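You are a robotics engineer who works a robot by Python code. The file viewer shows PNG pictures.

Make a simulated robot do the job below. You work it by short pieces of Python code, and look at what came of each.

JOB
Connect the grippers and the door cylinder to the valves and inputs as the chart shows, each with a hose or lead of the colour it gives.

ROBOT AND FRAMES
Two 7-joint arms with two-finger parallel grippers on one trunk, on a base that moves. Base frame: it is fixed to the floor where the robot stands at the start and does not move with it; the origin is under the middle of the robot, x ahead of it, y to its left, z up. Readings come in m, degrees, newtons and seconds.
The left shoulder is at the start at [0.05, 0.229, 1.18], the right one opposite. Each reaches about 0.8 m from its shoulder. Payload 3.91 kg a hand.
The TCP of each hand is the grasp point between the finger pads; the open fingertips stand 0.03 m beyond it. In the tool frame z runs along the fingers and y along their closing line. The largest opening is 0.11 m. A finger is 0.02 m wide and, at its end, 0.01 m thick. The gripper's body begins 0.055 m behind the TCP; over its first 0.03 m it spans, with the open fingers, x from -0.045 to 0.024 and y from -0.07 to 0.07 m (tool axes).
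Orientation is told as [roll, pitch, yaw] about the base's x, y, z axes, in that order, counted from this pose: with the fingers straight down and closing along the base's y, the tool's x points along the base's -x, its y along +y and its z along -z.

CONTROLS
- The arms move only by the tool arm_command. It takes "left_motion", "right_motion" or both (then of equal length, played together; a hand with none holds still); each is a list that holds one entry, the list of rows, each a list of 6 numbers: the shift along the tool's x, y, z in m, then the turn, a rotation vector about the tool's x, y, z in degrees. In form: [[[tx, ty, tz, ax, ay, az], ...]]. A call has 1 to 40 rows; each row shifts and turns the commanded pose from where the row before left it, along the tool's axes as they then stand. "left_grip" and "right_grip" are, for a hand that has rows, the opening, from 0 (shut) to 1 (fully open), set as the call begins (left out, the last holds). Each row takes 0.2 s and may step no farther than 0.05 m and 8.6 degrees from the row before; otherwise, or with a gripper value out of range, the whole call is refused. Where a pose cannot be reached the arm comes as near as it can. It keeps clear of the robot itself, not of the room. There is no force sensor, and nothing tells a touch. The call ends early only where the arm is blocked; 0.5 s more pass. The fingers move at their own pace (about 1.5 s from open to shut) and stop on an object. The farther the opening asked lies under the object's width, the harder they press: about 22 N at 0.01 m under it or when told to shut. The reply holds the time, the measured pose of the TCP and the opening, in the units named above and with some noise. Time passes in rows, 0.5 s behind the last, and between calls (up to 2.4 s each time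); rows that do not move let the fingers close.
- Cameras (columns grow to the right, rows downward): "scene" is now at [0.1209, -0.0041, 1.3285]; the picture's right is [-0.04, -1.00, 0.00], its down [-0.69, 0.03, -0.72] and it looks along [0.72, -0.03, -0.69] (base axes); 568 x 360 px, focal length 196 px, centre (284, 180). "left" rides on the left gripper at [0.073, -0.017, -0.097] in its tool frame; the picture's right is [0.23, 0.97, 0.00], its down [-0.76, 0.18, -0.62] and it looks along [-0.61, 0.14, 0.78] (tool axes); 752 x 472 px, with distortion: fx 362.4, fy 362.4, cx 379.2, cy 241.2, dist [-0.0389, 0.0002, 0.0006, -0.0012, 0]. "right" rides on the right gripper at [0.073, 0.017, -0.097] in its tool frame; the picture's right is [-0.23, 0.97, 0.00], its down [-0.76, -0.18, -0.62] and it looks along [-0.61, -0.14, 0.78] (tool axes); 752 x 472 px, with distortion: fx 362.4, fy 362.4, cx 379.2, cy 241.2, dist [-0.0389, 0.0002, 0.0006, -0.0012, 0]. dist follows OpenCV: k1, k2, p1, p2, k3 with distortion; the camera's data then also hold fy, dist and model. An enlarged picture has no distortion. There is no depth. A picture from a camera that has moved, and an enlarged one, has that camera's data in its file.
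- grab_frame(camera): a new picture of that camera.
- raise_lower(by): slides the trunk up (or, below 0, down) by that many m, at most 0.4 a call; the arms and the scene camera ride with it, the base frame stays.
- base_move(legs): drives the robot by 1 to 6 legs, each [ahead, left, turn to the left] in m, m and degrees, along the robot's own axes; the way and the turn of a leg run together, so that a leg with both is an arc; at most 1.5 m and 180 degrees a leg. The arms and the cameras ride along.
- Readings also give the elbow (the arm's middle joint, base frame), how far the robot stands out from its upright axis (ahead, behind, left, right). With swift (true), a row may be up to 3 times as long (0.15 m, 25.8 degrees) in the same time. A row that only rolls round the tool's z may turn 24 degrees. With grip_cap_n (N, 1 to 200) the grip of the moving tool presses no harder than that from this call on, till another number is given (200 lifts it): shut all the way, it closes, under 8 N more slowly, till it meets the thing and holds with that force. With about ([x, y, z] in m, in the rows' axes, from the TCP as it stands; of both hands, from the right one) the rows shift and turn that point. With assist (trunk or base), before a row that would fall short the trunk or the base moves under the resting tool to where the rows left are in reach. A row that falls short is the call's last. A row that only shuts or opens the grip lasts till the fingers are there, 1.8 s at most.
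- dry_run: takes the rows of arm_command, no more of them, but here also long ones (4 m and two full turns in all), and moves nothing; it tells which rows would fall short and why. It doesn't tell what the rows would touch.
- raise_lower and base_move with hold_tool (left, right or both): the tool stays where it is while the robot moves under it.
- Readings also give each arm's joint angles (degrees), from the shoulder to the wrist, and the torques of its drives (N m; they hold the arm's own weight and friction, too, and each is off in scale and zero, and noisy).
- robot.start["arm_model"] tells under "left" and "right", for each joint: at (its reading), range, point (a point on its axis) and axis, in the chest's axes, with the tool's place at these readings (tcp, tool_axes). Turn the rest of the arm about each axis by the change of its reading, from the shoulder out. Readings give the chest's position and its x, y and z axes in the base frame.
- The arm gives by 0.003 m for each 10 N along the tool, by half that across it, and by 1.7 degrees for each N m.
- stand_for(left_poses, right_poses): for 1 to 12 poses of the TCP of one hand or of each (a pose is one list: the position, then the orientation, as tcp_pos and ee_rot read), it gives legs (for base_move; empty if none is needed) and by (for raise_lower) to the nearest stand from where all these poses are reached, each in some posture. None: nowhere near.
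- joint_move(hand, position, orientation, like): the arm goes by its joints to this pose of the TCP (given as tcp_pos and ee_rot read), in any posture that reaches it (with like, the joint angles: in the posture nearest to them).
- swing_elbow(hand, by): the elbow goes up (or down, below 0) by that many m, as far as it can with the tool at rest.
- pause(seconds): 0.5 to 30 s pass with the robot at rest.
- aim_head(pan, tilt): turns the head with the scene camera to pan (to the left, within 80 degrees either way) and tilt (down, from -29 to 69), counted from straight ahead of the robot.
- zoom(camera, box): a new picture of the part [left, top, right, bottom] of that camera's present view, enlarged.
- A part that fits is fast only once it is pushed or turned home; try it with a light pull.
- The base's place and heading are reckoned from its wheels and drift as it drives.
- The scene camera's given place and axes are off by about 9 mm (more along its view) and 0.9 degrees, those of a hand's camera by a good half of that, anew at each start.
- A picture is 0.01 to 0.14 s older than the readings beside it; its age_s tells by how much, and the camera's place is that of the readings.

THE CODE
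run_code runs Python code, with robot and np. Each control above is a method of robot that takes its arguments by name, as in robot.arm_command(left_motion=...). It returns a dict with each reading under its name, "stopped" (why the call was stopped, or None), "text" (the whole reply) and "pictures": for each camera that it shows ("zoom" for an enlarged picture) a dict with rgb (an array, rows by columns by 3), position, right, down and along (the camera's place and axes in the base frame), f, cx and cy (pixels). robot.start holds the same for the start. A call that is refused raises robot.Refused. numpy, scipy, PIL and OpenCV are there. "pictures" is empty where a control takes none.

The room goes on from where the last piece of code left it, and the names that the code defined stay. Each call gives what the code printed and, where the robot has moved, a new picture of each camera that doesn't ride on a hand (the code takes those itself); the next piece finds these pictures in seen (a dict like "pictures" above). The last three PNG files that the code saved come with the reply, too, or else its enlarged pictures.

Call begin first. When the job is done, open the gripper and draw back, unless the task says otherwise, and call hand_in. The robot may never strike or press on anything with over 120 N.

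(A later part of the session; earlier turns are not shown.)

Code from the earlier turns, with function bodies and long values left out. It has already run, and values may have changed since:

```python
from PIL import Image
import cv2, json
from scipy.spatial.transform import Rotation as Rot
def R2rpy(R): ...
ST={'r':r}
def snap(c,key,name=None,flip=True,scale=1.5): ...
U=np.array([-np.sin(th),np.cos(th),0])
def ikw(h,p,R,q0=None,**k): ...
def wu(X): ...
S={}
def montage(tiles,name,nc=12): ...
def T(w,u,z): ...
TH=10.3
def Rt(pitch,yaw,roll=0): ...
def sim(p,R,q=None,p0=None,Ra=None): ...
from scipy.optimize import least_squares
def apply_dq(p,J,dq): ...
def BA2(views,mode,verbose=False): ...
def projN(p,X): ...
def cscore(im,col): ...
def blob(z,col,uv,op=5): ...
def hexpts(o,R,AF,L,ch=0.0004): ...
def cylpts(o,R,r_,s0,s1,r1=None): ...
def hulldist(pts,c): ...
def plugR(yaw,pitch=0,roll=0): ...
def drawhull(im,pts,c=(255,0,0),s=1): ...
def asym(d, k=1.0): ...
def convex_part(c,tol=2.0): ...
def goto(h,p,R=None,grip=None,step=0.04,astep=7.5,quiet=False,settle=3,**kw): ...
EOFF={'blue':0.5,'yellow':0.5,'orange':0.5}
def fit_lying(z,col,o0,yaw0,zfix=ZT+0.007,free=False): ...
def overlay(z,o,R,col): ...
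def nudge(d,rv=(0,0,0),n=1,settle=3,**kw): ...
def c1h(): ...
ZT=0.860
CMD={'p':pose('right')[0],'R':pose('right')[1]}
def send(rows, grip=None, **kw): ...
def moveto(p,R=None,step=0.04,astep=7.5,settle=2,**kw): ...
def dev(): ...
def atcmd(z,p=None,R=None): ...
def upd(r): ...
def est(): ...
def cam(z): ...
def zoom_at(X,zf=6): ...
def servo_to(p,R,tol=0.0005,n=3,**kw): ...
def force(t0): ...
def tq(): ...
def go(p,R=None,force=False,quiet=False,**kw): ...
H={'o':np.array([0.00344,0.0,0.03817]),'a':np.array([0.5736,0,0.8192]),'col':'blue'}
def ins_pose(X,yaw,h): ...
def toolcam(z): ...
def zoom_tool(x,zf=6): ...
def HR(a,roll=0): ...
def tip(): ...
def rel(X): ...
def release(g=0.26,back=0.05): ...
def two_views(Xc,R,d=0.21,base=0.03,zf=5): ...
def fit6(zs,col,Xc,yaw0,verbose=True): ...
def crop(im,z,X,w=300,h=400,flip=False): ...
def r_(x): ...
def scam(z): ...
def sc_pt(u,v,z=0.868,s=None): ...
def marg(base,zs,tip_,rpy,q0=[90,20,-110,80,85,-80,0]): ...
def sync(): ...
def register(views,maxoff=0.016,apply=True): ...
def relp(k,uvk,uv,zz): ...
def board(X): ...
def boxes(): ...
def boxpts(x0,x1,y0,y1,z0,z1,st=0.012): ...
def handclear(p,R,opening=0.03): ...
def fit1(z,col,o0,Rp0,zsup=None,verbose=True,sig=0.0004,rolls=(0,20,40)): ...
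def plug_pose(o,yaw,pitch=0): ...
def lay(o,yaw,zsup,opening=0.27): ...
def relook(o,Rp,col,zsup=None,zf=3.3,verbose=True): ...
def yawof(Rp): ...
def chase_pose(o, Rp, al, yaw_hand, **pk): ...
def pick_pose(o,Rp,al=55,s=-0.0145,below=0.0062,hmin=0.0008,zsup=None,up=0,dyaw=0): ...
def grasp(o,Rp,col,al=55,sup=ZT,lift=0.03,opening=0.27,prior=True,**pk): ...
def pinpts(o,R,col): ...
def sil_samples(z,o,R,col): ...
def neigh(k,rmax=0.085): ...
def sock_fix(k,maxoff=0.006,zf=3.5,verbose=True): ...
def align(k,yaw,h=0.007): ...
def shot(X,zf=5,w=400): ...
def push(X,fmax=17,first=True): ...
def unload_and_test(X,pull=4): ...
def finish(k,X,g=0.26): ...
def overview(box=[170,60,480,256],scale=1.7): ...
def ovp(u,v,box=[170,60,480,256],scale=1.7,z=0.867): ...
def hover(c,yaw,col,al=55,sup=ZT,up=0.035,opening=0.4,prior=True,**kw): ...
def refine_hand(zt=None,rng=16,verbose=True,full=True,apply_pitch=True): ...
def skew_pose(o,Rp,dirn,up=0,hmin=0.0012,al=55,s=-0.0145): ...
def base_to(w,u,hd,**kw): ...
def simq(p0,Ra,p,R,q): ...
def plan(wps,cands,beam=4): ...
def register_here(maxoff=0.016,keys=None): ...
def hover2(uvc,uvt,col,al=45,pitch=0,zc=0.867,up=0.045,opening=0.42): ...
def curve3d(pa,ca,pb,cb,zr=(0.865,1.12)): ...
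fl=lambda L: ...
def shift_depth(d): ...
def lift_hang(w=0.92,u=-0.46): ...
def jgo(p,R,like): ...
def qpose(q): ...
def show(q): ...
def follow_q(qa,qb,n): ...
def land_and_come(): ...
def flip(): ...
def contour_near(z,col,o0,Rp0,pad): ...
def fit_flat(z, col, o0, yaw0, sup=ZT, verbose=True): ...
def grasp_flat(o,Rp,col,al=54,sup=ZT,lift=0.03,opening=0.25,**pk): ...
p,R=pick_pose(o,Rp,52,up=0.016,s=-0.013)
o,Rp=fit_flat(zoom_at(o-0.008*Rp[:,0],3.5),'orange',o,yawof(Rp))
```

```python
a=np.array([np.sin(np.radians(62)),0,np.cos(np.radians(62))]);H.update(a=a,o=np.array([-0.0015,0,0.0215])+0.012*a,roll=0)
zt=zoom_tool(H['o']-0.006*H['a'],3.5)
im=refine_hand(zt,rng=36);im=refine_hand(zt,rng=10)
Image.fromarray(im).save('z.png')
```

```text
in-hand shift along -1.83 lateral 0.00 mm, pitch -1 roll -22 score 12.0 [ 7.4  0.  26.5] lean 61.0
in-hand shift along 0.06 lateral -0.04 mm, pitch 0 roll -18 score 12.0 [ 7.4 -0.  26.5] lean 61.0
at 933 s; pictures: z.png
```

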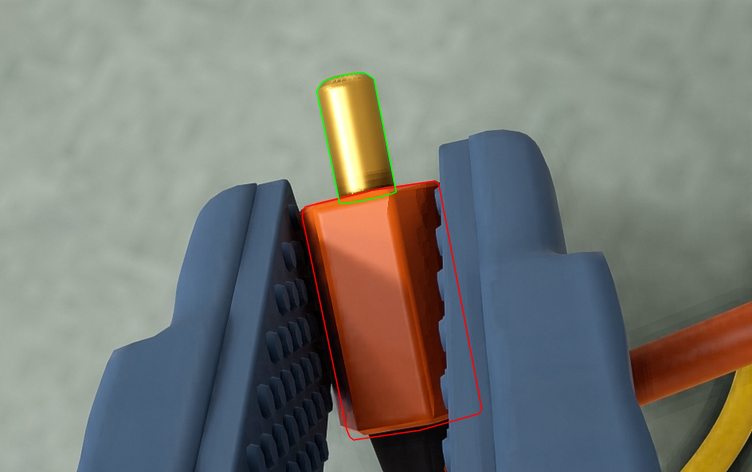

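```python
p,R=plug_pose(T(0.55,-0.21,0.92),175);go(p,R,step=0.015,astep=6,quiet=True)
p,R=plug_pose(T(0.535,-0.235,0.90),-132);go(p,R,step=0.015,astep=6)
o,Rp=lay(T(0.535,-0.235,0.872),-132,ZT,opening=0.33)
moveto(CMD['p']+[0,0,0.025],step=0.012)
Rp=plugR(-132+TH);o[2]=0.867
z,o,Rp=relook(o+0.005*Rp[:,0],Rp,'orange',ZT,zf=2.6);Image.fromarray(overlay(z,o,Rp,'orange')).save('z.png')
```

```text
at [ 0.547  -0.2188  0.9204] [ 0.5 29.3 48. ] w 0.0146 q [  77   92 -112  119   72  -89    0] chart 0.29 armz 0.96 err 0.0021
at [ 0.5473 -0.2192  0.9041] [ 0.5 29.1 48. ] w 0.0146 q [  75   90 -113  117   71  -86    0] chart 0.29 armz 0.95 err 0.0017
laid, axis z 0.8715 [-0.2 -0.1  2.4]
centre [ 0.5426 -0.2248  0.8682] yaw(table) -132.8 pitch(down+) 1.5 roll 7.5 low 0.8604 res 0.52
at 950 s; pictures: scene, z.png
```

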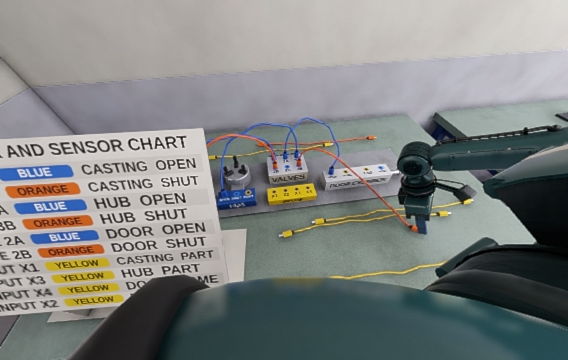

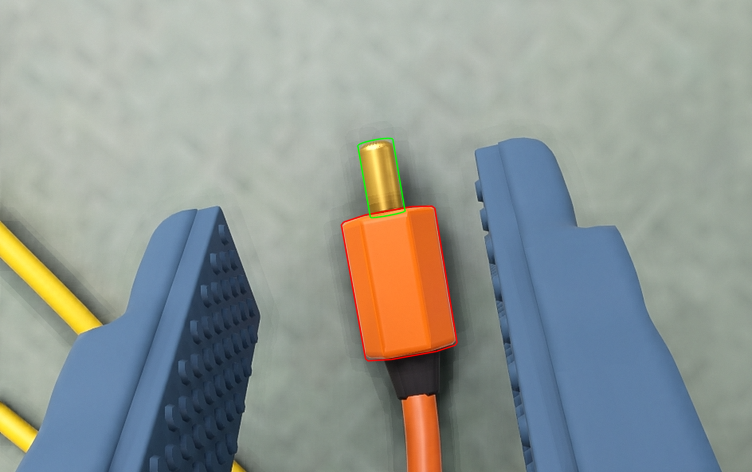

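```python
p,R=pick_pose(o,Rp,52,up=0.016);print(sim(*pick_pose(o,Rp,52)));go(p,R,step=0.01,astep=4)
z,o,Rp=relook(o,Rp,'orange',ZT);Image.fromarray(overlay(z,o,Rp,'orange')).save('z.png')
e_=Rot.from_matrix(Rp).as_euler('ZYX',degrees=True)
if abs(e_[1])<5 and abs(o[2]-0.867)<0.002:
    o,Rp=fit_flat(z,'orange',o,yawof(Rp));grasp_flat(o,Rp,'orange',al=52)
```

```text
{'q': array([  65.,   72., -109.,  102.,   76., -103.,    7.]), 'err': np.float64(0.0), 'margin': 12, 'chart': np.float64(0.287), 'armz': np.float64(0.904)}
at [ 0.5565 -0.2089  0.9055] [ 0.6 52.  47.7] w 0.0357 q [  75   72 -118  105   79 -103    7] chart 0.29 armz 0.92 err 0.0015
centre [ 0.5428 -0.2243  0.8677] yaw(table) -132.8 pitch(down+) 2.4 roll 1.8 low 0.8601 res 0.25
flat centre [ 0.5428 -0.2244  0.867 ] yaw -133.1 res 0.29 n 110
flat centre [ 0.5427 -0.2243  0.867 ] yaw -133.6 res 0.88 n 149
in tool [-3.5 -0.7 27.8] [0.618 0.007 0.786] F [ 0.1  0.2 -0.2] C1h 0.5
width 0.0148
in-hand shift along -0.17 lateral -0.18 mm, pitch -1 roll 0 score 11.6 [ 3.9 -0.2 37. ] lean 38.2
at 957 s; pictures: scene, z.png, m.png
```

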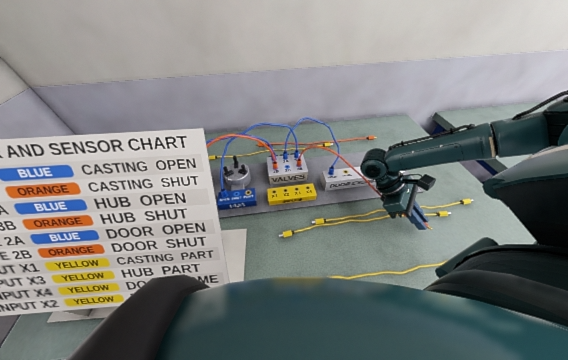

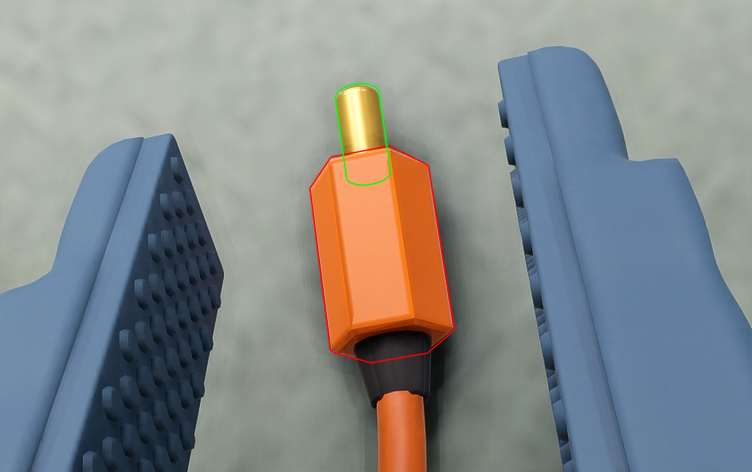

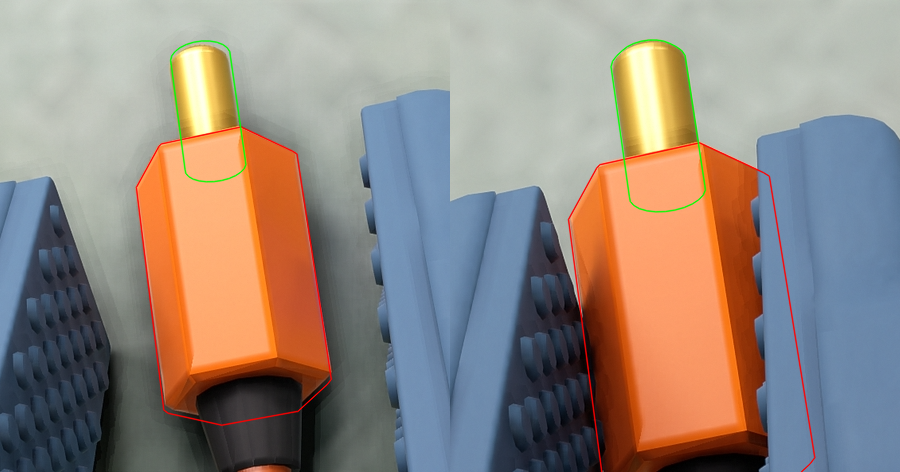

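```python
go(T(0.60,-0.14,1.0),Rt(25,45),step=0.015,quiet=True)
go(T(0.66,0.02,1.07),Rt(-15,55),step=0.02,quiet=True)
p,R=ins_pose(S['hS'],60,0.03);print(sim(*ins_pose(S['hS'],60,-0.012)),handclear(*ins_pose(S['hS'],60,-0.012),0.022))
go(T(0.695,0.17,1.01),R,step=0.015)
go(p,R,step=0.012)
im2=refine_hand(apply_pitch=False)
snap('right','v1',scale=1);overview()
```

```text
{'q': array([ 65.,  39., -91., 102.,  48., -44.,  31.]), 'err': np.float64(0.0), 'margin': 16, 'chart': np.float64(0.033), 'armz': np.float64(0.963)} {'body': [(40, 'chucks'), (50, 'valves'), (53, '1B')], 'fingers': [(1, 'hubcast'), (13, 'chucks'), (14, 'hO')]}
at [0.6949 0.1718 1.0122] [  0.3 -38.2  59.8] w 0.0148 q [ 81  57 -98 122  58 -45  32] chart 0.05 armz 1.05 err 0.0029
at [0.7236 0.2525 0.9712] [  0.3 -38.2  59.8] w 0.0148 q [ 76  40 -97 106  53 -44  35] chart 0.03 armz 1.01 err 0.0014
in-hand shift along -0.01 lateral 0.04 mm, pitch -1 roll 0 score 10.8 [ 3.9 -0.1 37. ] lean 38.2
at 967 s; pictures: scene, v1.png, ov.png
```

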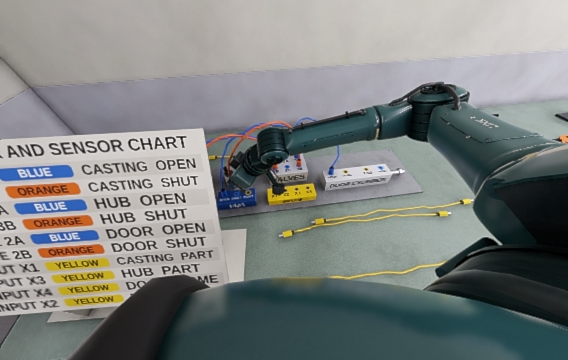

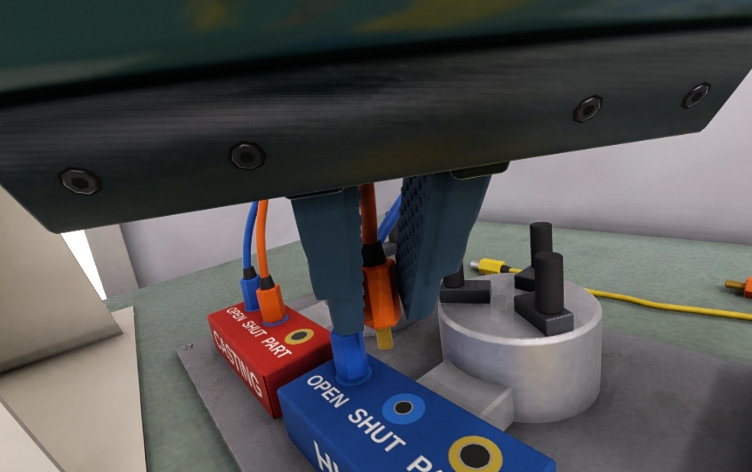

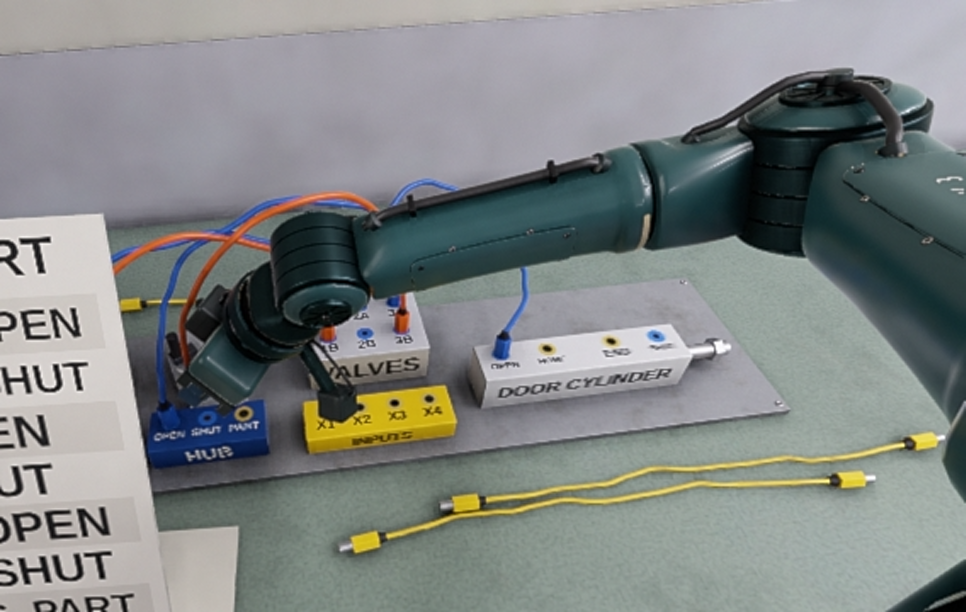

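```python
X=align('hS',60);ok=push(X);print(ok)
```

```text
{'body': [(40, 'chucks'), (50, 'valves'), (53, '1B')], 'fingers': [(1, 'hubcast'), (13, 'chucks'), (14, 'hO')]}
seen ['hS', 'hP'] shift [ 2.4 -0.2  0.8] res 0.06 tip-socket [-3.1  0.1 15.3]
seen ['hS', 'hP'] shift [ 2.7 -0.2  1.1] res 0.07 tip-socket [0.9 0.7 5.8]
seen ['hS', 'hP'] shift [ 2.5 -0.7  0.6] res 0.04 tip-socket [1.  0.7 6.8]
seen ['hS', 'hP'] shift [ 2.9 -0.7  0.9] res 0.06 tip-socket [-0.3 -0.2  6.7]
depth/force -0.1/-2 1.1/-1 2.6/0 4.8/2 5.4/2 6.2/4 6.6/7 7.7/8 11.4/8 12.1/9 12.0/11 11.5/13 13.0/17 13.5/19 F [-3.8 -4.9 18.5] rel [ -1.   -0.2 -13.5] w 0.0148
True
at 982 s; pictures: scene, m.png
```

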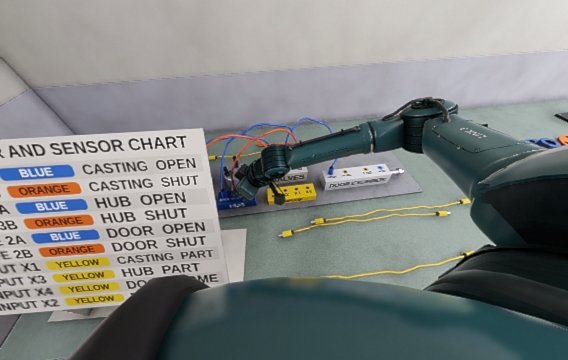

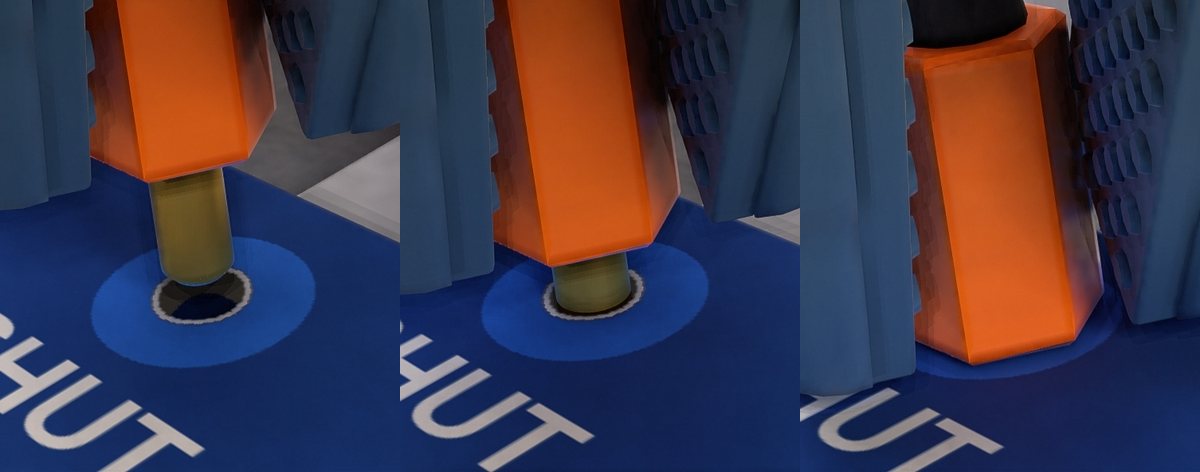

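```python
finish('hS',X,0.26)
go(T(0.68,0.16,1.0),step=0.015)
go(T(0.62,0.05,1.05),Rt(-20,50),step=0.025,quiet=True)
go(T(0.68,-0.16,1.14),Rt(-10,70),step=0.03,quiet=True)
base_to(0.23,-0.05,15.7)
r=upd(robot.raise_lower(by=-0.13));sync();print(wu(CMD['p']),ST['r']['chest position'])
robot.aim_head(pan=-12,tilt=40);sync()
overview([40,80,380,250],1.7)
```

```text
pull test 12.9/10 11.6/5 11.8/2 11.2/1 11.6/-1 12.9/-6 HELD
at [0.6815 0.1598 0.9994] [ -0.2 -38.4  60.1] w 0.0288 q [ 77  60 -97 124  54 -45  33] chart 0.06 armz 1.03 err 0.0016
base [ 0.2354 -0.044   0.    ] 15.9 None
[ 0.697  -0.3807  1.0102] [0.2394, -0.0033, 1.1223]
at 1004 s; pictures: scene, z.png, ov.png
```

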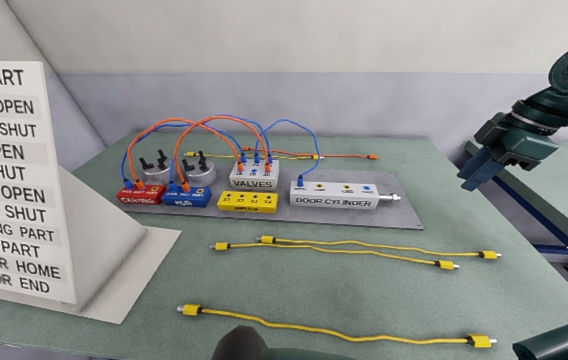

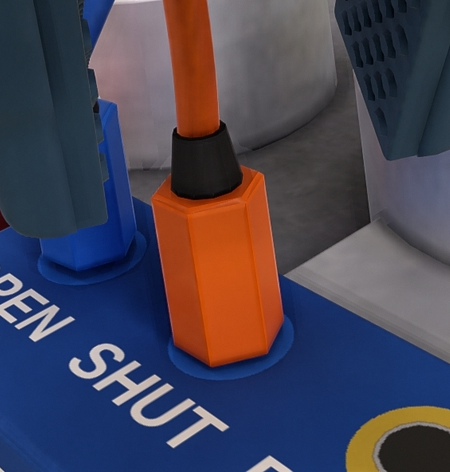

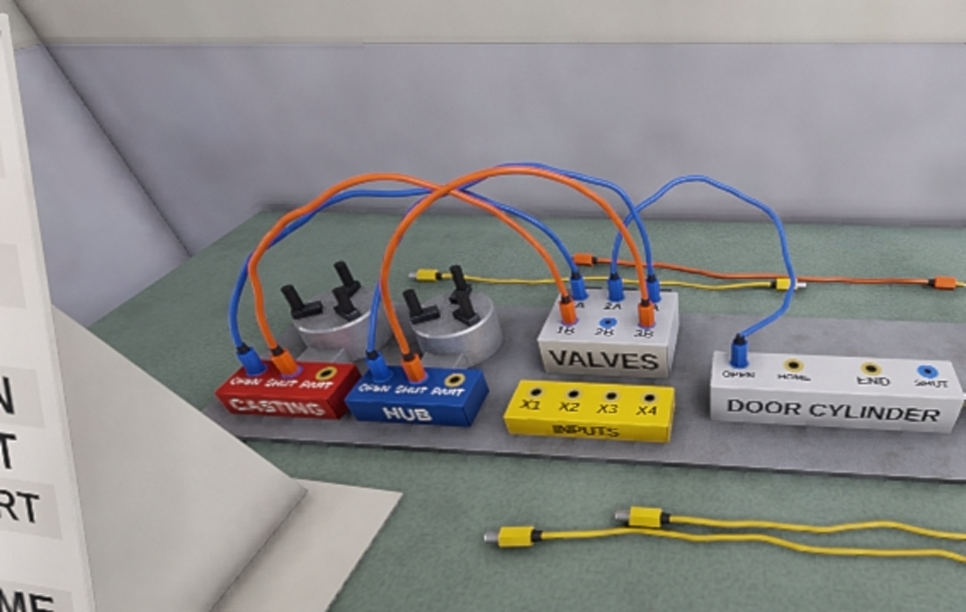

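```python
c=sc_pt(372,156.5,0.867);print(wu(c))
Rp=plugR(-88+TH);o=c+0.012*Rp[:,0]
go(T(0.86,-0.36,0.99),Rt(35,110),step=0.03,quiet=True)
for d_ in(-80,-75,-70): print(d_,sim(*skew_pose(o,Rp,d_,0,al=54)))
p,R=skew_pose(o,Rp,-70,0.03,al=54);go(p,R,step=0.02,grip=0.38)
z,o,Rp=relook(o,Rp,'orange',ZT,zf=3);Image.fromarray(overlay(z,o,Rp,'orange')).save('z.png')
```

```text
[ 0.9689 -0.2915  0.867 ]
-80 {'q': array([  79.,    4., -100.,    2.,   46.,  -85.,  -79.]), 'err': np.float64(0.0112), 'margin': 0, 'chart': np.float64(0.356), 'armz': np.float64(0.9)}
-75 {'q': array([  80.,   16., -100.,   25.,   45.,  -90.,  -73.]), 'err': np.float64(0.0), 'margin': 12, 'chart': np.float64(0.402), 'armz': np.float64(0.899)}
-70 {'q': array([  81.,   22., -100.,   38.,   44.,  -91.,  -71.]), 'err': np.float64(0.0), 'margin': 12, 'chart': np.float64(0.416), 'armz': np.float64(0.899)}
at [ 0.9629 -0.2731  0.9175] [ -0.  54. 110.] w 0.042 q [ 84  24 -98  42  42 -94 -73] chart 0.42 armz 0.93 err 0.0018
centre [ 0.9653 -0.2937  0.8671] yaw(table) -95.2 pitch(down+) 0.0 roll 3.6 low 0.8598 res 0.27
at 1009 s; pictures: scene, z.png
```

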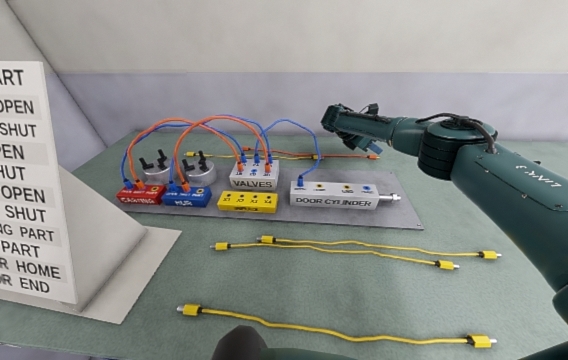

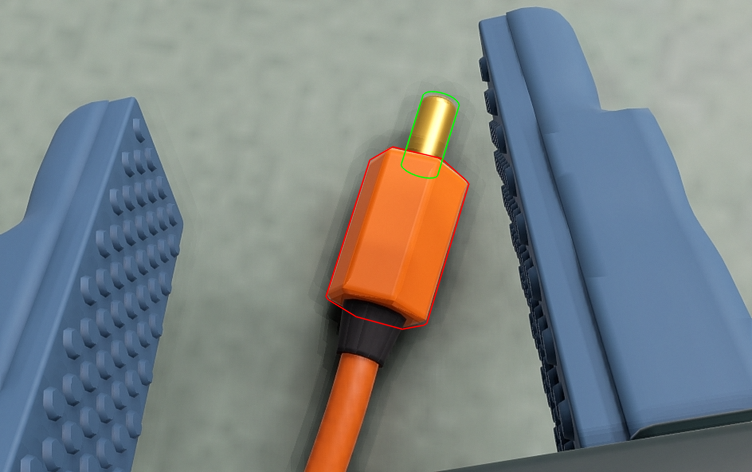

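```python
def skew_take(o,Rp,col,dirn,al=54,s=-0.0135,opening=0.36):
    p,R=skew_pose(o,Rp,dirn,0.006,al=al,s=s);servo_to(p,R,n=1,step=0.008,grip=opening);t0=tq()
    p,R=skew_pose(o,Rp,dirn,0.0,al=al,s=s);servo_to(p,R,n=2,step=0.004);print(wu(force(t0)).round(1))
    send([[0]*6],grip=0,grip_cap_n=6);send([[0]*6]*3,grip=0,grip_cap_n=200);r=send([[0]*6]*3);print('width',r['right_gripper_width'])
    be=np.radians(90-al);a=np.array([np.sin(be),0,np.cos(be)]);H.update(o=np.array([0.0035,0,0.038]),a=a,col=col,roll=0)
    moveto(CMD['p']+[0,0,0.02],step=0.01)
    return zoom_tool(H['o']-0.008*a,4)['rgb'][:,150:600]
im=skew_take(o,Rp,'orange',-70)
p,R=plug_pose(T(0.95,-0.42,0.895),-80);go(p,R,step=0.015)
o,Rp=lay(T(0.888,-0.475,0.868),-98,ZT,opening=0.36)
moveto(CMD['p']+[0,0,0.012]);o[2]=0.867
z,o,Rp=relook(o,plugR(-98+TH),'orange',ZT,zf=3);montage([im,overlay(z,o,Rp,'orange')[:,150:600]],'m.png');print(sim(*pick_pose(o,Rp,54)))
```

```text
[-0.4  0.3  0.6]
width 0.015
at [ 0.9448 -0.3874  0.914 ] [ -0.1  54.2 100.1] w 0.015 q [ 83  36 -98  45  43 -94 -71] chart 0.45 armz 0.93 err 0.0007
at [ 0.8934 -0.4435  0.8986] [ 0.2 54.1 82.1] w 0.015 q [  80   41  -95   44   45 -103  -63] chart 0.45 armz 0.91 err 0.0015
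laid, axis z 0.8701 [-0.1 -0.9  2. ]
centre [ 0.8877 -0.4622  0.8673] yaw(table) -99.2 pitch(down+) 0.9 roll 2.0 low 0.8600 res 0.30
{'q': array([  80.,   40.,  -98.,   42.,   48., -102.,  -61.]), 'err': np.float64(0.0), 'margin': 13, 'chart': np.float64(0.454), 'armz': np.float64(0.899)}
at 1027 s; pictures: scene, m.png
```

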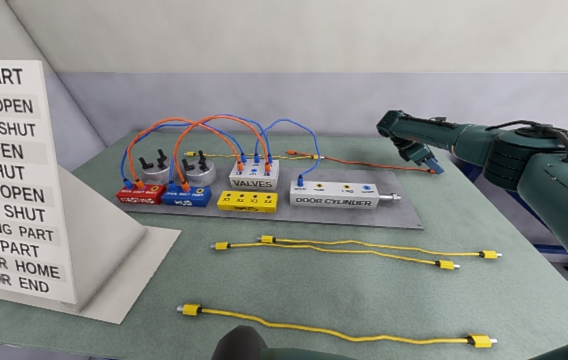

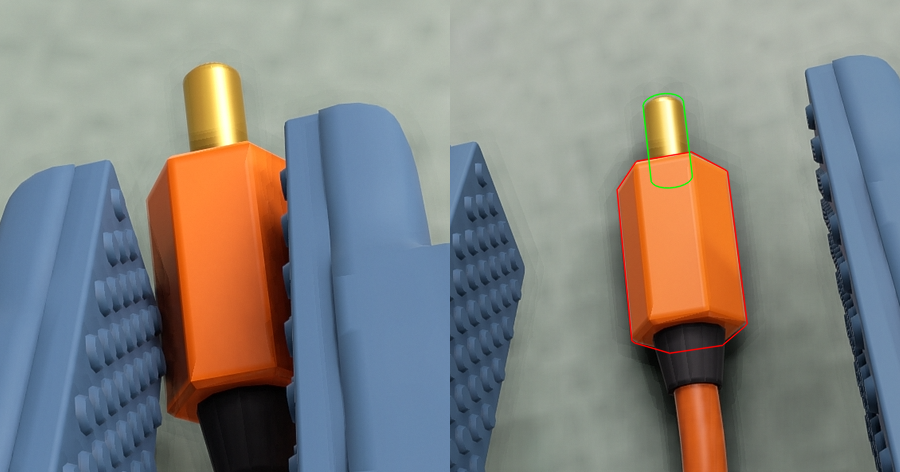

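```python
o,Rp=fit_flat(z,'orange',o,yawof(Rp));grasp_flat(o,Rp,'orange',al=54)
lift_hang(0.91,-0.48)
def cross_wrist():
    q1,_,_=ikw('right',T(0.78,-0.42,1.39),Rt(85,-142),[120,100,-90,104,-45,42,-38])
    qa=np.array(ST['r']['right_joint angles']);t=(-16-qa[5])/(q1[5]-qa[5]);follow_q(qa,qa+(q1-qa)*t,14)
    qb=np.array(ST['r']['right_joint angles']);qb[5]=15;p,R=qpose(qb)
    r=upd(robot.joint_move(hand='right',position=[float(x) for x in p],orientation=[float(x) for x in R2rpy(R)],like=[float(x) for x in qb]));sync()
    follow_q(np.array(ST['r']['right_joint angles']),q1,16);sync()
cross_wrist()
go(T(0.575,-0.43,1.385),Rt(88,-132),step=0.007,astep=2)
base_to(0.222,0.18,15.8)
robot.aim_head(pan=-25,tilt=48);upd(robot.pause(seconds=4));print(wu(CMD['p']))
```

```text
flat centre [ 0.8877 -0.4622  0.867 ] yaw -99.3 res 0.27 n 118
flat centre [ 0.888  -0.4618  0.867 ] yaw -99.3 res 0.55 n 149
in tool [-3.5  0.1 28.5] [ 0.591 -0.004  0.807] F [-0.3  0.9  0.8] C1h 0.9
width 0.015
in-hand shift along 0.34 lateral -0.12 mm, pitch -1 roll -2 score 11.7 [ 3.8 -0.1 38.4] lean 36.2
at [ 0.87   -0.438   1.3807] [  1.3  79.8 165.8] w 0.015 q [ 114   86  -84  105   39  -64 -128] chart 0.47 armz 1.19 err 0.0022
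[111.5, 93.5, -80.3, 101.3, 0.0, -15.2, -86.2]
[90.4, 104.8, -61.1, 96.9, -42.3, 44.1, -37.5]
at [ 0.5754 -0.43    1.3843] [   4.5   88.  -127.7] w 0.015 q [107 135 -64 115 -22  64 -44] chart 0.47 armz 1.19 err 0.0008
base [0.2206 0.1816 0.    ] 16.3 None
[ 0.5643 -0.2079  1.386 ]
at 1079 s; pictures: scene, m.png
```

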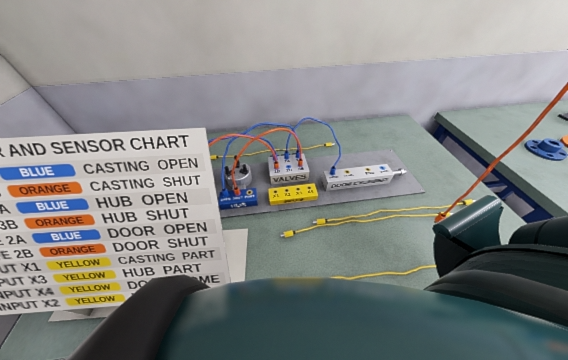

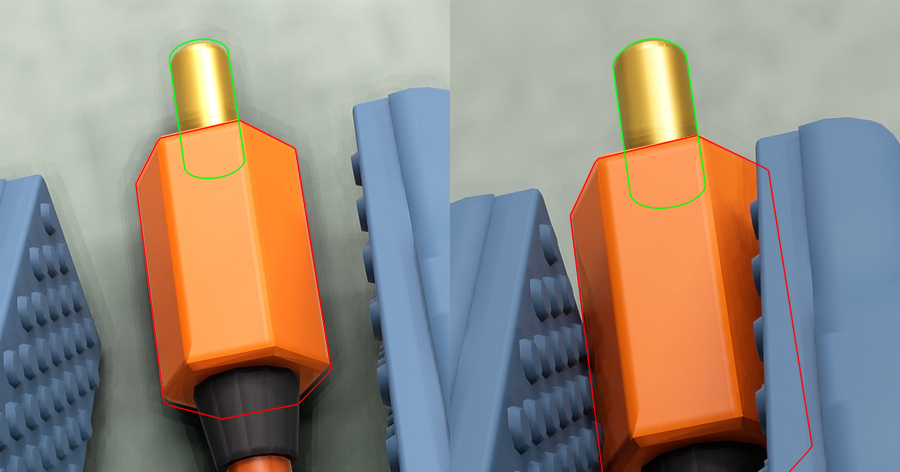

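```python
def land_and_come(u1=0.10):
    go(T(0.54,-0.21,1.36),Rt(86,-135),step=0.006,astep=2,quiet=True);upd(robot.pause(seconds=2))
    go(T(0.55,-0.18,1.29),Rt(84,-125),step=0.008,astep=3,quiet=True)
    go(T(0.59,-0.08,1.23),Rt(76,-100),step=0.012,astep=3,quiet=True)
    go(T(0.60,0.03,1.16),Rt(62,-90),step=0.012,astep=3,quiet=True)
    go(T(0.61,u1,1.12),Rt(48,-85),step=0.012,astep=3)
    go(T(0.65,u1-0.02,1.08),Rt(0,-35),step=0.02,astep=6)
land_and_come(0.11)
go(T(0.67,0.08,1.05),Rt(-12,-10),step=0.02,astep=6)
register_here()
p,R=ins_pose(S['2B'],-1,0.025)
go(T(0.72,0.095,0.995),R,step=0.02,astep=6,quiet=True)
servo_to(T(0.74,S['2B']@U,0.985),R,n=1)
go(CMD['p']+p-est()[0],R,step=0.012)
im2=refine_hand(apply_pitch=False);snap('right','v1',scale=1);overview()
```

```text
at [0.6099 0.1121 1.12  ] [  0.1  48.1 -85.2] w 0.015 q [ 103   80 -105  132  -62   46  -39] chart 0.10 armz 1.14 err 0.0021
at [0.6505 0.0927 1.0778] [  0.1   0.  -35.1] w 0.015 q [ 112   52 -112  120  -81   79  -63] chart 0.07 armz 1.14 err 0.0035
at [0.6705 0.0804 1.0469] [  0.  -12.1 -10.4] w 0.015 q [ 110   52 -117  124  -98   76  -81] chart 0.09 armz 1.10 err 0.0032
shift [ 0.4 -2.1 -1.2] yaw -0.24 2B:0.2,0.0 X1:-0.2,0.1 X2:-0.2,0.0 X3:-0.1,-0.0 X4:-0.1,0.0 dH:0.2,0.3 dE:0.0,-0.1 dS:-0.1,-0.2 hP:0.2,-0.0
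at [0.7883 0.0964 0.9838] [  0.2 -36.5  -1.2] w 0.015 q [ 100   44 -125  110 -134   63  -78] chart 0.11 armz 1.02 err 0.0025
in-hand shift along 0.09 lateral 0.01 mm, pitch 0 roll 0 score 11.6 [ 3.8 -0.1 38.5] lean 36.2
at 1103 s; pictures: scene, v1.png, ov.png
```

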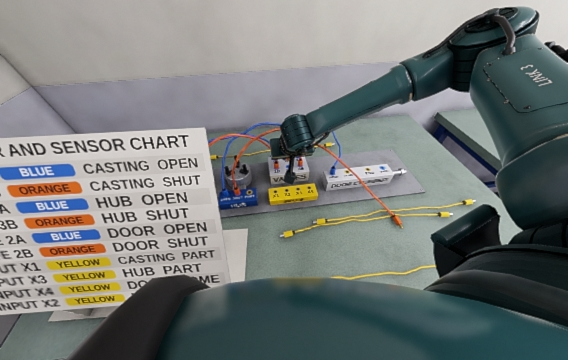

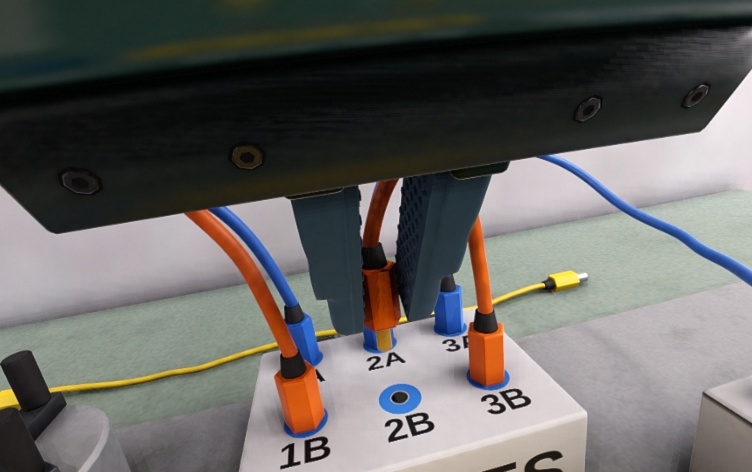

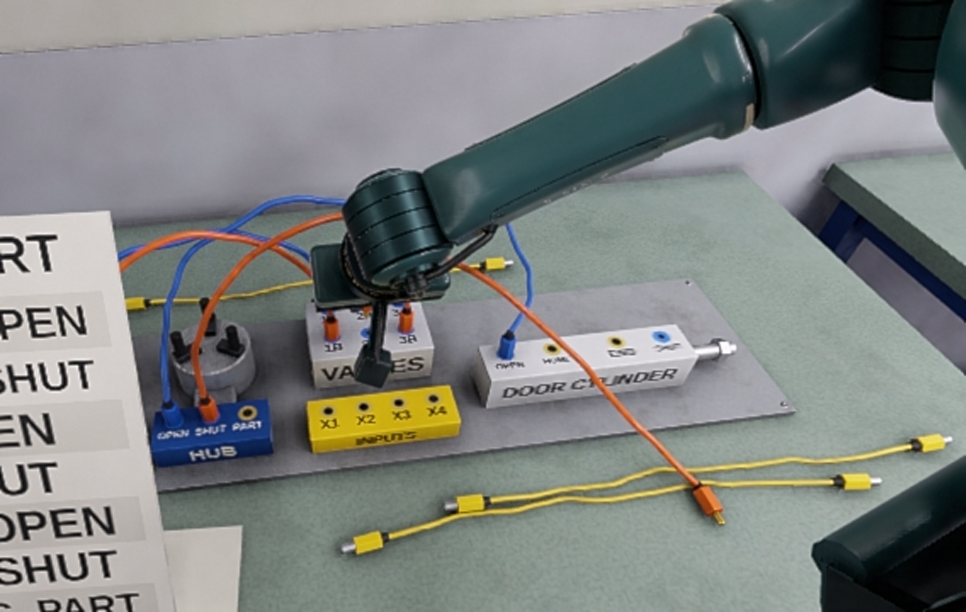

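```python
def align(k,yaw,h=0.007):
    p,R=ins_pose(S[k],yaw,0.016);hc=handclear(*ins_pose(S[k],yaw,-0.012),0.022);print(hc)
    servo_to(p,R,n=2,step=0.012);X=sock_fix(k)
    if X is None: raise Exception('no socket seen')
    for i in range(4):
        e=tip()-X-[0,0,h];moveto(CMD['p']-e*(1 if i==0 else 0.7),step=0.006);X=sock_fix(k,verbose=False)
        if X is None: raise Exception('no socket seen')
        if np.linalg.norm((tip()-X)[:2])<0.0006: break
    print('shift',(wu(X-S[k])*1000).round(1),'tip-socket',rel(X))
    return X
X=align('2B',-1);ok=push(X);print(ok)
```

```text
{'body': [(59, '3B'), (60, '1B'), (66, 'dO')], 'fingers': [(2, 'valves'), (6, '1B'), (6, '3B')]}
seen ['2B'] shift [-0.2 -0.2  0. ] res 0.0 tip-socket [ 0.1 -0.2 15.7]
shift [ 0.6 -0.9  0. ] tip-socket [ 0.2 -0.1  8.1]
depth/force 0.1/-1 0.7/-1 3.0/1 4.3/3 5.7/3 6.3/4 6.3/7 7.3/9 10.4/8 11.7/10 11.0/13 11.1/17 11.5/20 F [-0.8 -3.5 19.9] rel [  1.6  -0.  -11.5] w 0.015
True
at 1116 s; pictures: scene, m.png
```

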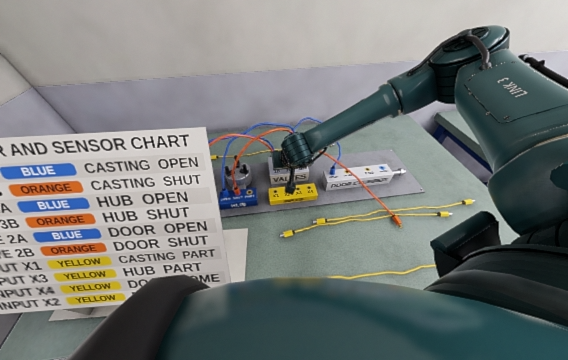

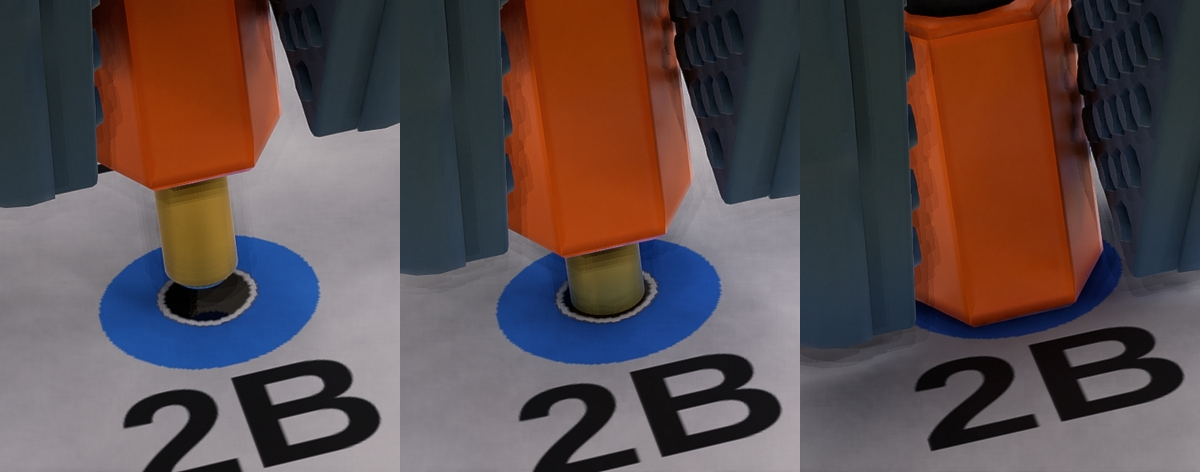

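```python
finish('2B',X,0.215)
go(T(0.70,0.09,1.05),step=0.02,quiet=True)
go(T(0.66,0.04,1.16),Rt(-15,-10),step=0.025,quiet=True)
go(T(0.64,-0.25,1.2),Rt(-30,-20),step=0.03,quiet=True)
flip();overview()
```

```text
pull test 13.1/10 11.9/3 12.5/2 11.9/-1 11.6/-3 12.0/-6 HELD
at [ 0.6402 -0.2449  1.2003] [ -0.1 -30.2 -19.9] w 0.0241 q [ 124  113  -89  128 -104  104 -136] chart 0.28 armz 1.14 err 0.0051
[117.0, 113.8, -83.5, 127.2, 77.2, -100.7, 43.0] None
at 1138 s; pictures: scene, z.png, ov.png
```

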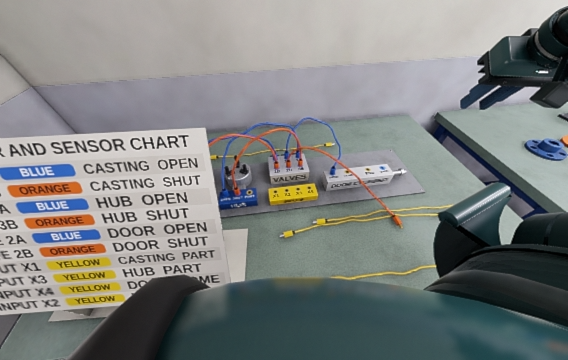

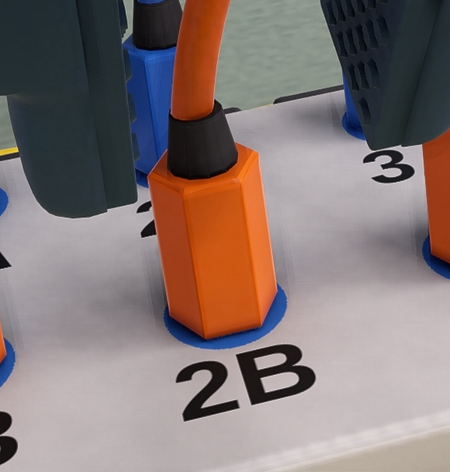

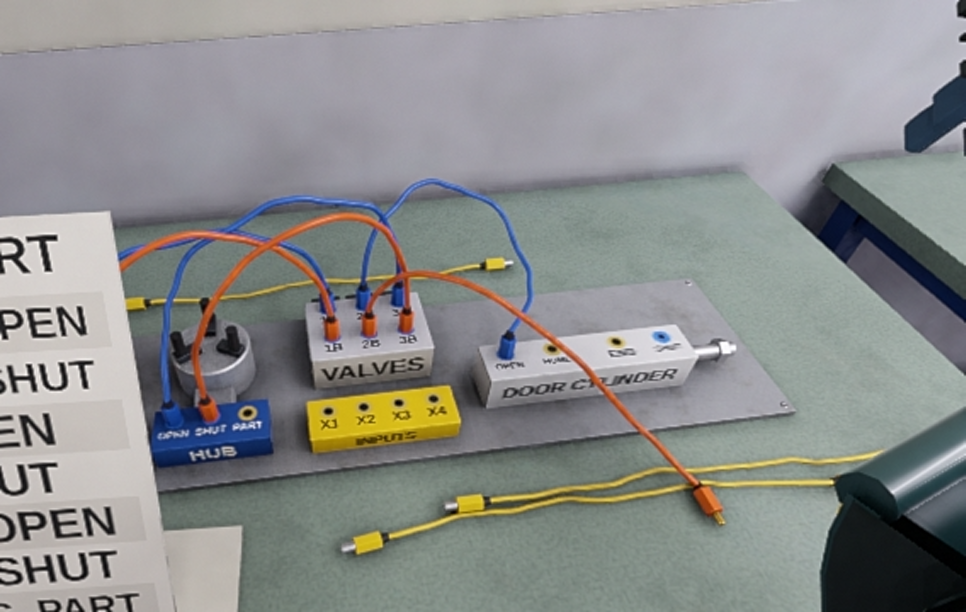

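```python
go(T(0.60,-0.20,1.08),Rt(10,15),step=0.03,quiet=True)
o,Rp=hover2((707,500),(721,522),'orange',al=42,pitch=8,zc=0.869)
```

```text
[ 0.5806 -0.1833  0.869 ] -173
{'body': [(14, 'door'), (33, 'rod'), (37, 'plate')], 'fingers': [(3, 'table'), (41, 'plate'), (62, 'door')]} 13 0.0 0.284
at [ 0.5961 -0.1794  0.9371] [ 0.1 42.1  6.8] w 0.0459 q [  84   78 -115   94  104  -97   23] chart 0.28 armz 0.97 err 0.0021
centre [ 0.5789 -0.1836  0.869 ] yaw(table) -179.5 pitch(down+) -0.1 roll 3.6 low 0.8617 res 0.36
at 1142 s; pictures: scene, z.png
```

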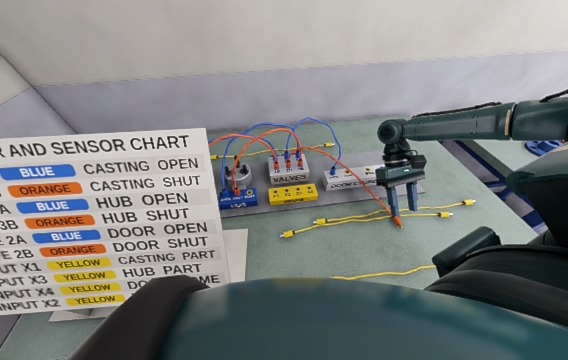

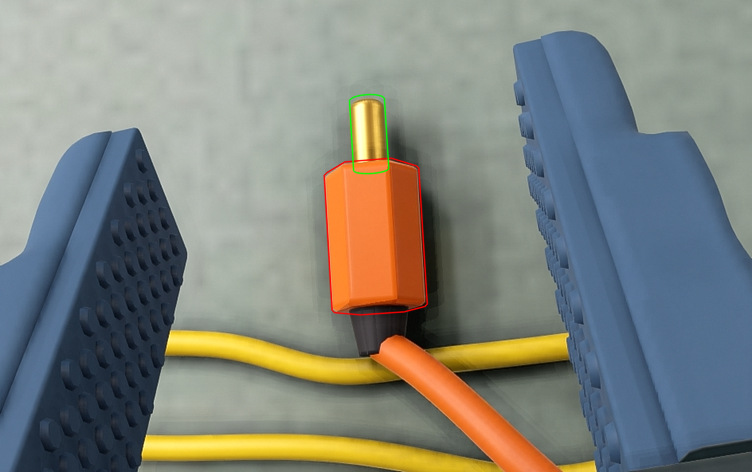

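```python
o,Rp=fit_flat(zoom_at(o-0.008*Rp[:,0],3.5),'orange',np.r_[o[:2],0.867],yawof(Rp))
for al in(48,50,52):
    p,R=pick_pose(o,Rp,al);s_=sim(p,R);print(al,handclear(p,R,0.026),s_['margin'],s_['err'])
p,R=pick_pose(o,Rp,50,up=0.014);go(p,R,step=0.01,astep=4,grip=0.3)
o,Rp=fit_flat(zoom_at(o-0.008*Rp[:,0],3.5),'orange',o,yawof(Rp))
grasp_flat(o,Rp,'orange',al=50,opening=0.24,s=-0.015)
```

```text
flat centre [ 0.5786 -0.1838  0.867 ] yaw -179.4 res 0.31 n 112
48 {'body': [(13, 'door'), (30, 'rod'), (33, 'plate')], 'fingers': [(1, 'table'), (43, 'plate'), (66, 'door')]} 19 0.0
50 {'body': [(8, 'door'), (26, 'rod'), (29, 'plate')], 'fingers': [(1, 'table'), (41, 'plate'), (64, 'door')]} 18 0.0
52 {'body': [(3, 'door'), (21, 'rod'), (26, 'plate')], 'fingers': [(1, 'table'), (38, 'plate'), (62, 'door')]} 17 0.0
at [ 0.5981 -0.1811  0.9024] [ 0.5 50.3  0.6] w 0.0327 q [  76   70 -116   80  112  -97   20] chart 0.28 armz 0.92 err 0.0026
flat centre [ 0.5786 -0.1839  0.867 ] yaw -179.6 res 0.36 n 135
flat centre [ 0.5787 -0.1842  0.867 ] yaw -180.1 res 0.89 n 173
in tool [-3.2  0.6 28.6] [0.64  0.002 0.768] F [ 0.3  0.5 -0.3] C1h 0.9
width 0.0151
in-hand shift along -0.01 lateral -0.32 mm, pitch 0 roll 0 score 11.6 [ 4.5 -0.3 37.8] lean 39.8
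at 1150 s; pictures: scene, m.png
```

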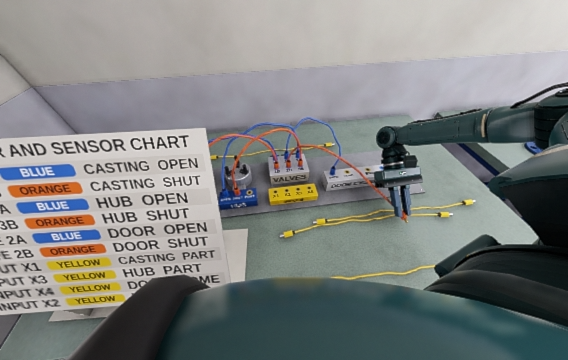

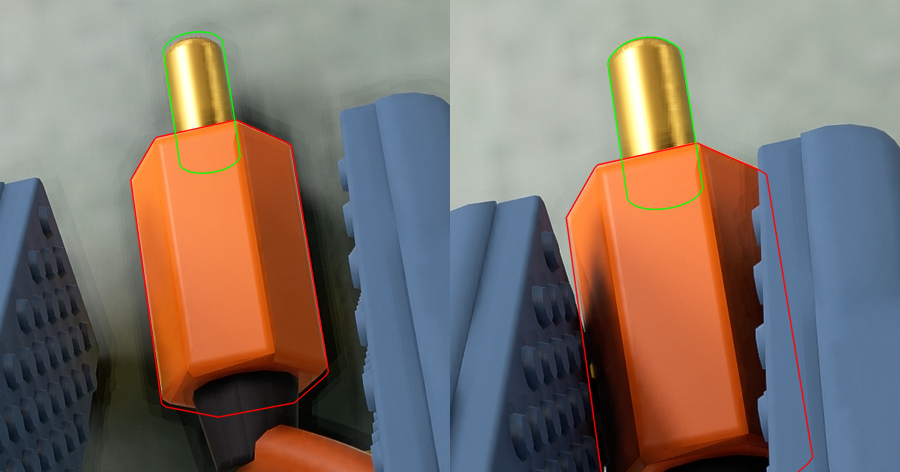

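```python
go(T(0.62,-0.17,1.0),Rt(25,10),step=0.015,quiet=True)
p,R=ins_pose(S['dS'],25,0.03)
go(T(0.72,-0.19,1.04),R,step=0.02,astep=6,quiet=True)
go(T(0.83,-0.2,1.03),R,step=0.02,quiet=True)
go(p,R,step=0.015)
im2=refine_hand(apply_pitch=False)
X=align('dS',25);ok=push(X);print(ok)
```

```text
at [ 0.728  -0.2149  0.9864] [  0.4 -39.8  24.4] w 0.0151 q [  99  109 -118  109   88  -33  -11] chart 0.29 armz 1.02 err 0.0040
in-hand shift along -0.02 lateral 0.08 mm, pitch 0 roll -2 score 11.4 [ 4.5 -0.2 37.8] lean 39.8
{'body': [(66, 'door'), (71, 'rod'), (92, 'table')], 'fingers': [(1, 'door'), (12, 'rod'), (47, 'plate')]}
seen ['dS', 'dE'] shift [2.5 1.5 0.8] res 0.32 tip-socket [-2.4 -2.6 15.1]
shift [2.  1.7 0.9] tip-socket [ 0.6 -0.1  7. ]
maybe on the rim [-2.9  1.3  6.5]
depth/force -1.5/1 0.4/3 0.6/6 F [-2.9  1.3  6.5] rel [ 0.8 -1.  -0.6] w 0.0151
False
at 1164 s; pictures: scene, m.png
```

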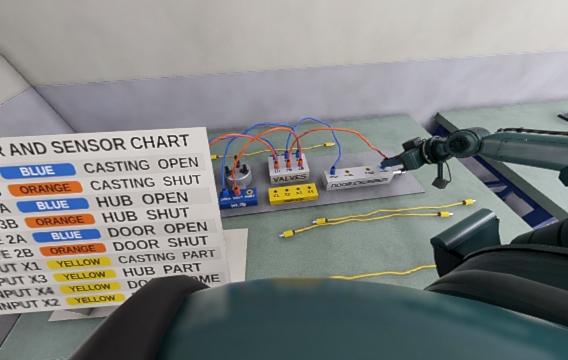

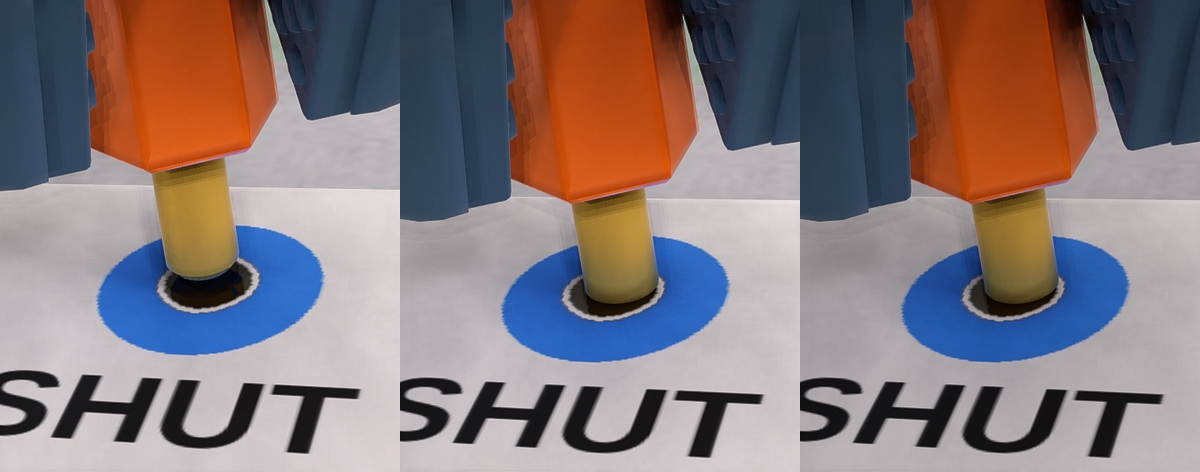

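```python
def retry(X,left,near):
    R=CMD['R'];yl=R[:,1]*[1,1,0];yl/=np.linalg.norm(yl);nr=R[:,0]*[1,1,0];nr/=np.linalg.norm(nr)
    t_=tip();moveto(CMD['p']+[0,0,0.005]);X=np.r_[(t_+left*yl+near*nr)[:2],t_[2]]
    moveto(CMD['p']+left*yl+near*nr);print(rel(X));return X
X=retry(X,0.0009,0.0013);ok=push(X);print(ok)
```

```text
[ 0.4 -2.4  2.6]
depth/force -0.7/-0 0.4/1 1.8/3 4.3/4 4.6/6 5.5/11 7.8/11 9.8/10 10.2/8 10.8/15 11.5/16 10.0/20 F [-1.1 -2.6 19.9] rel [  0.4   1.7 -10. ] w 0.0151
True
at 1175 s; pictures: scene, m.png
```

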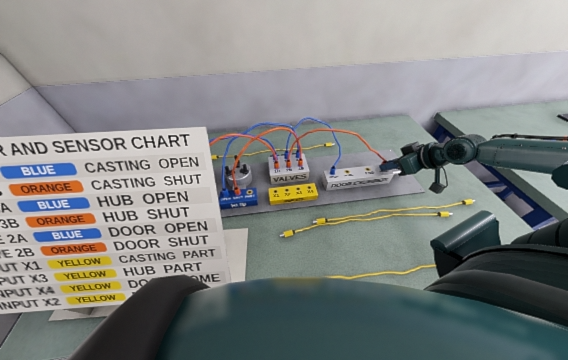

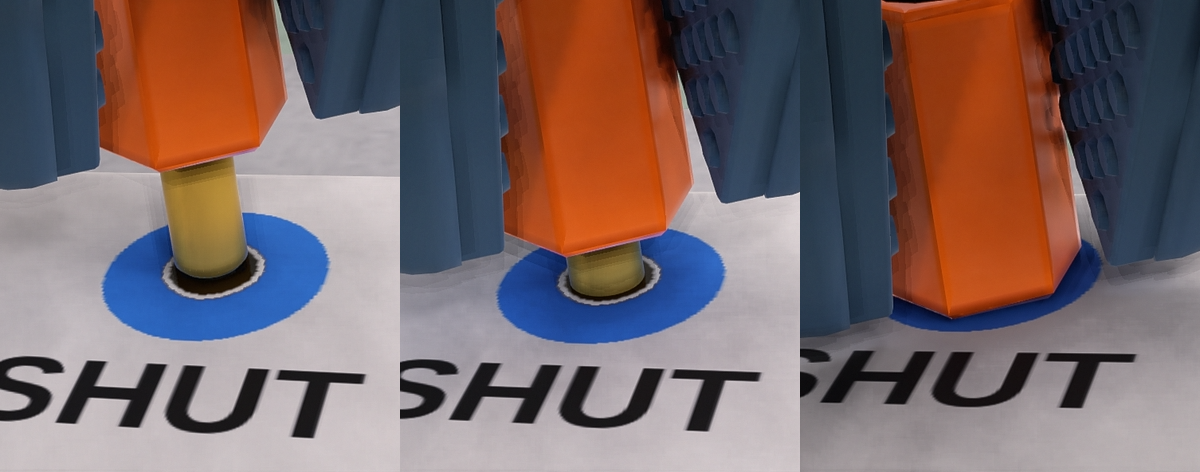

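```python
finish('dS',X,0.26)
go(T(0.64,-0.24,1.03),step=0.02,quiet=True)
go(T(0.60,-0.2,1.10),Rt(-10,0),step=0.03,quiet=True)
overview()
```

```text
pull test 10.0/11 10.5/3 10.2/2 10.0/-1 10.3/-2 10.0/-6 HELD
at 1188 s; pictures: scene, z.png, ov.png
```

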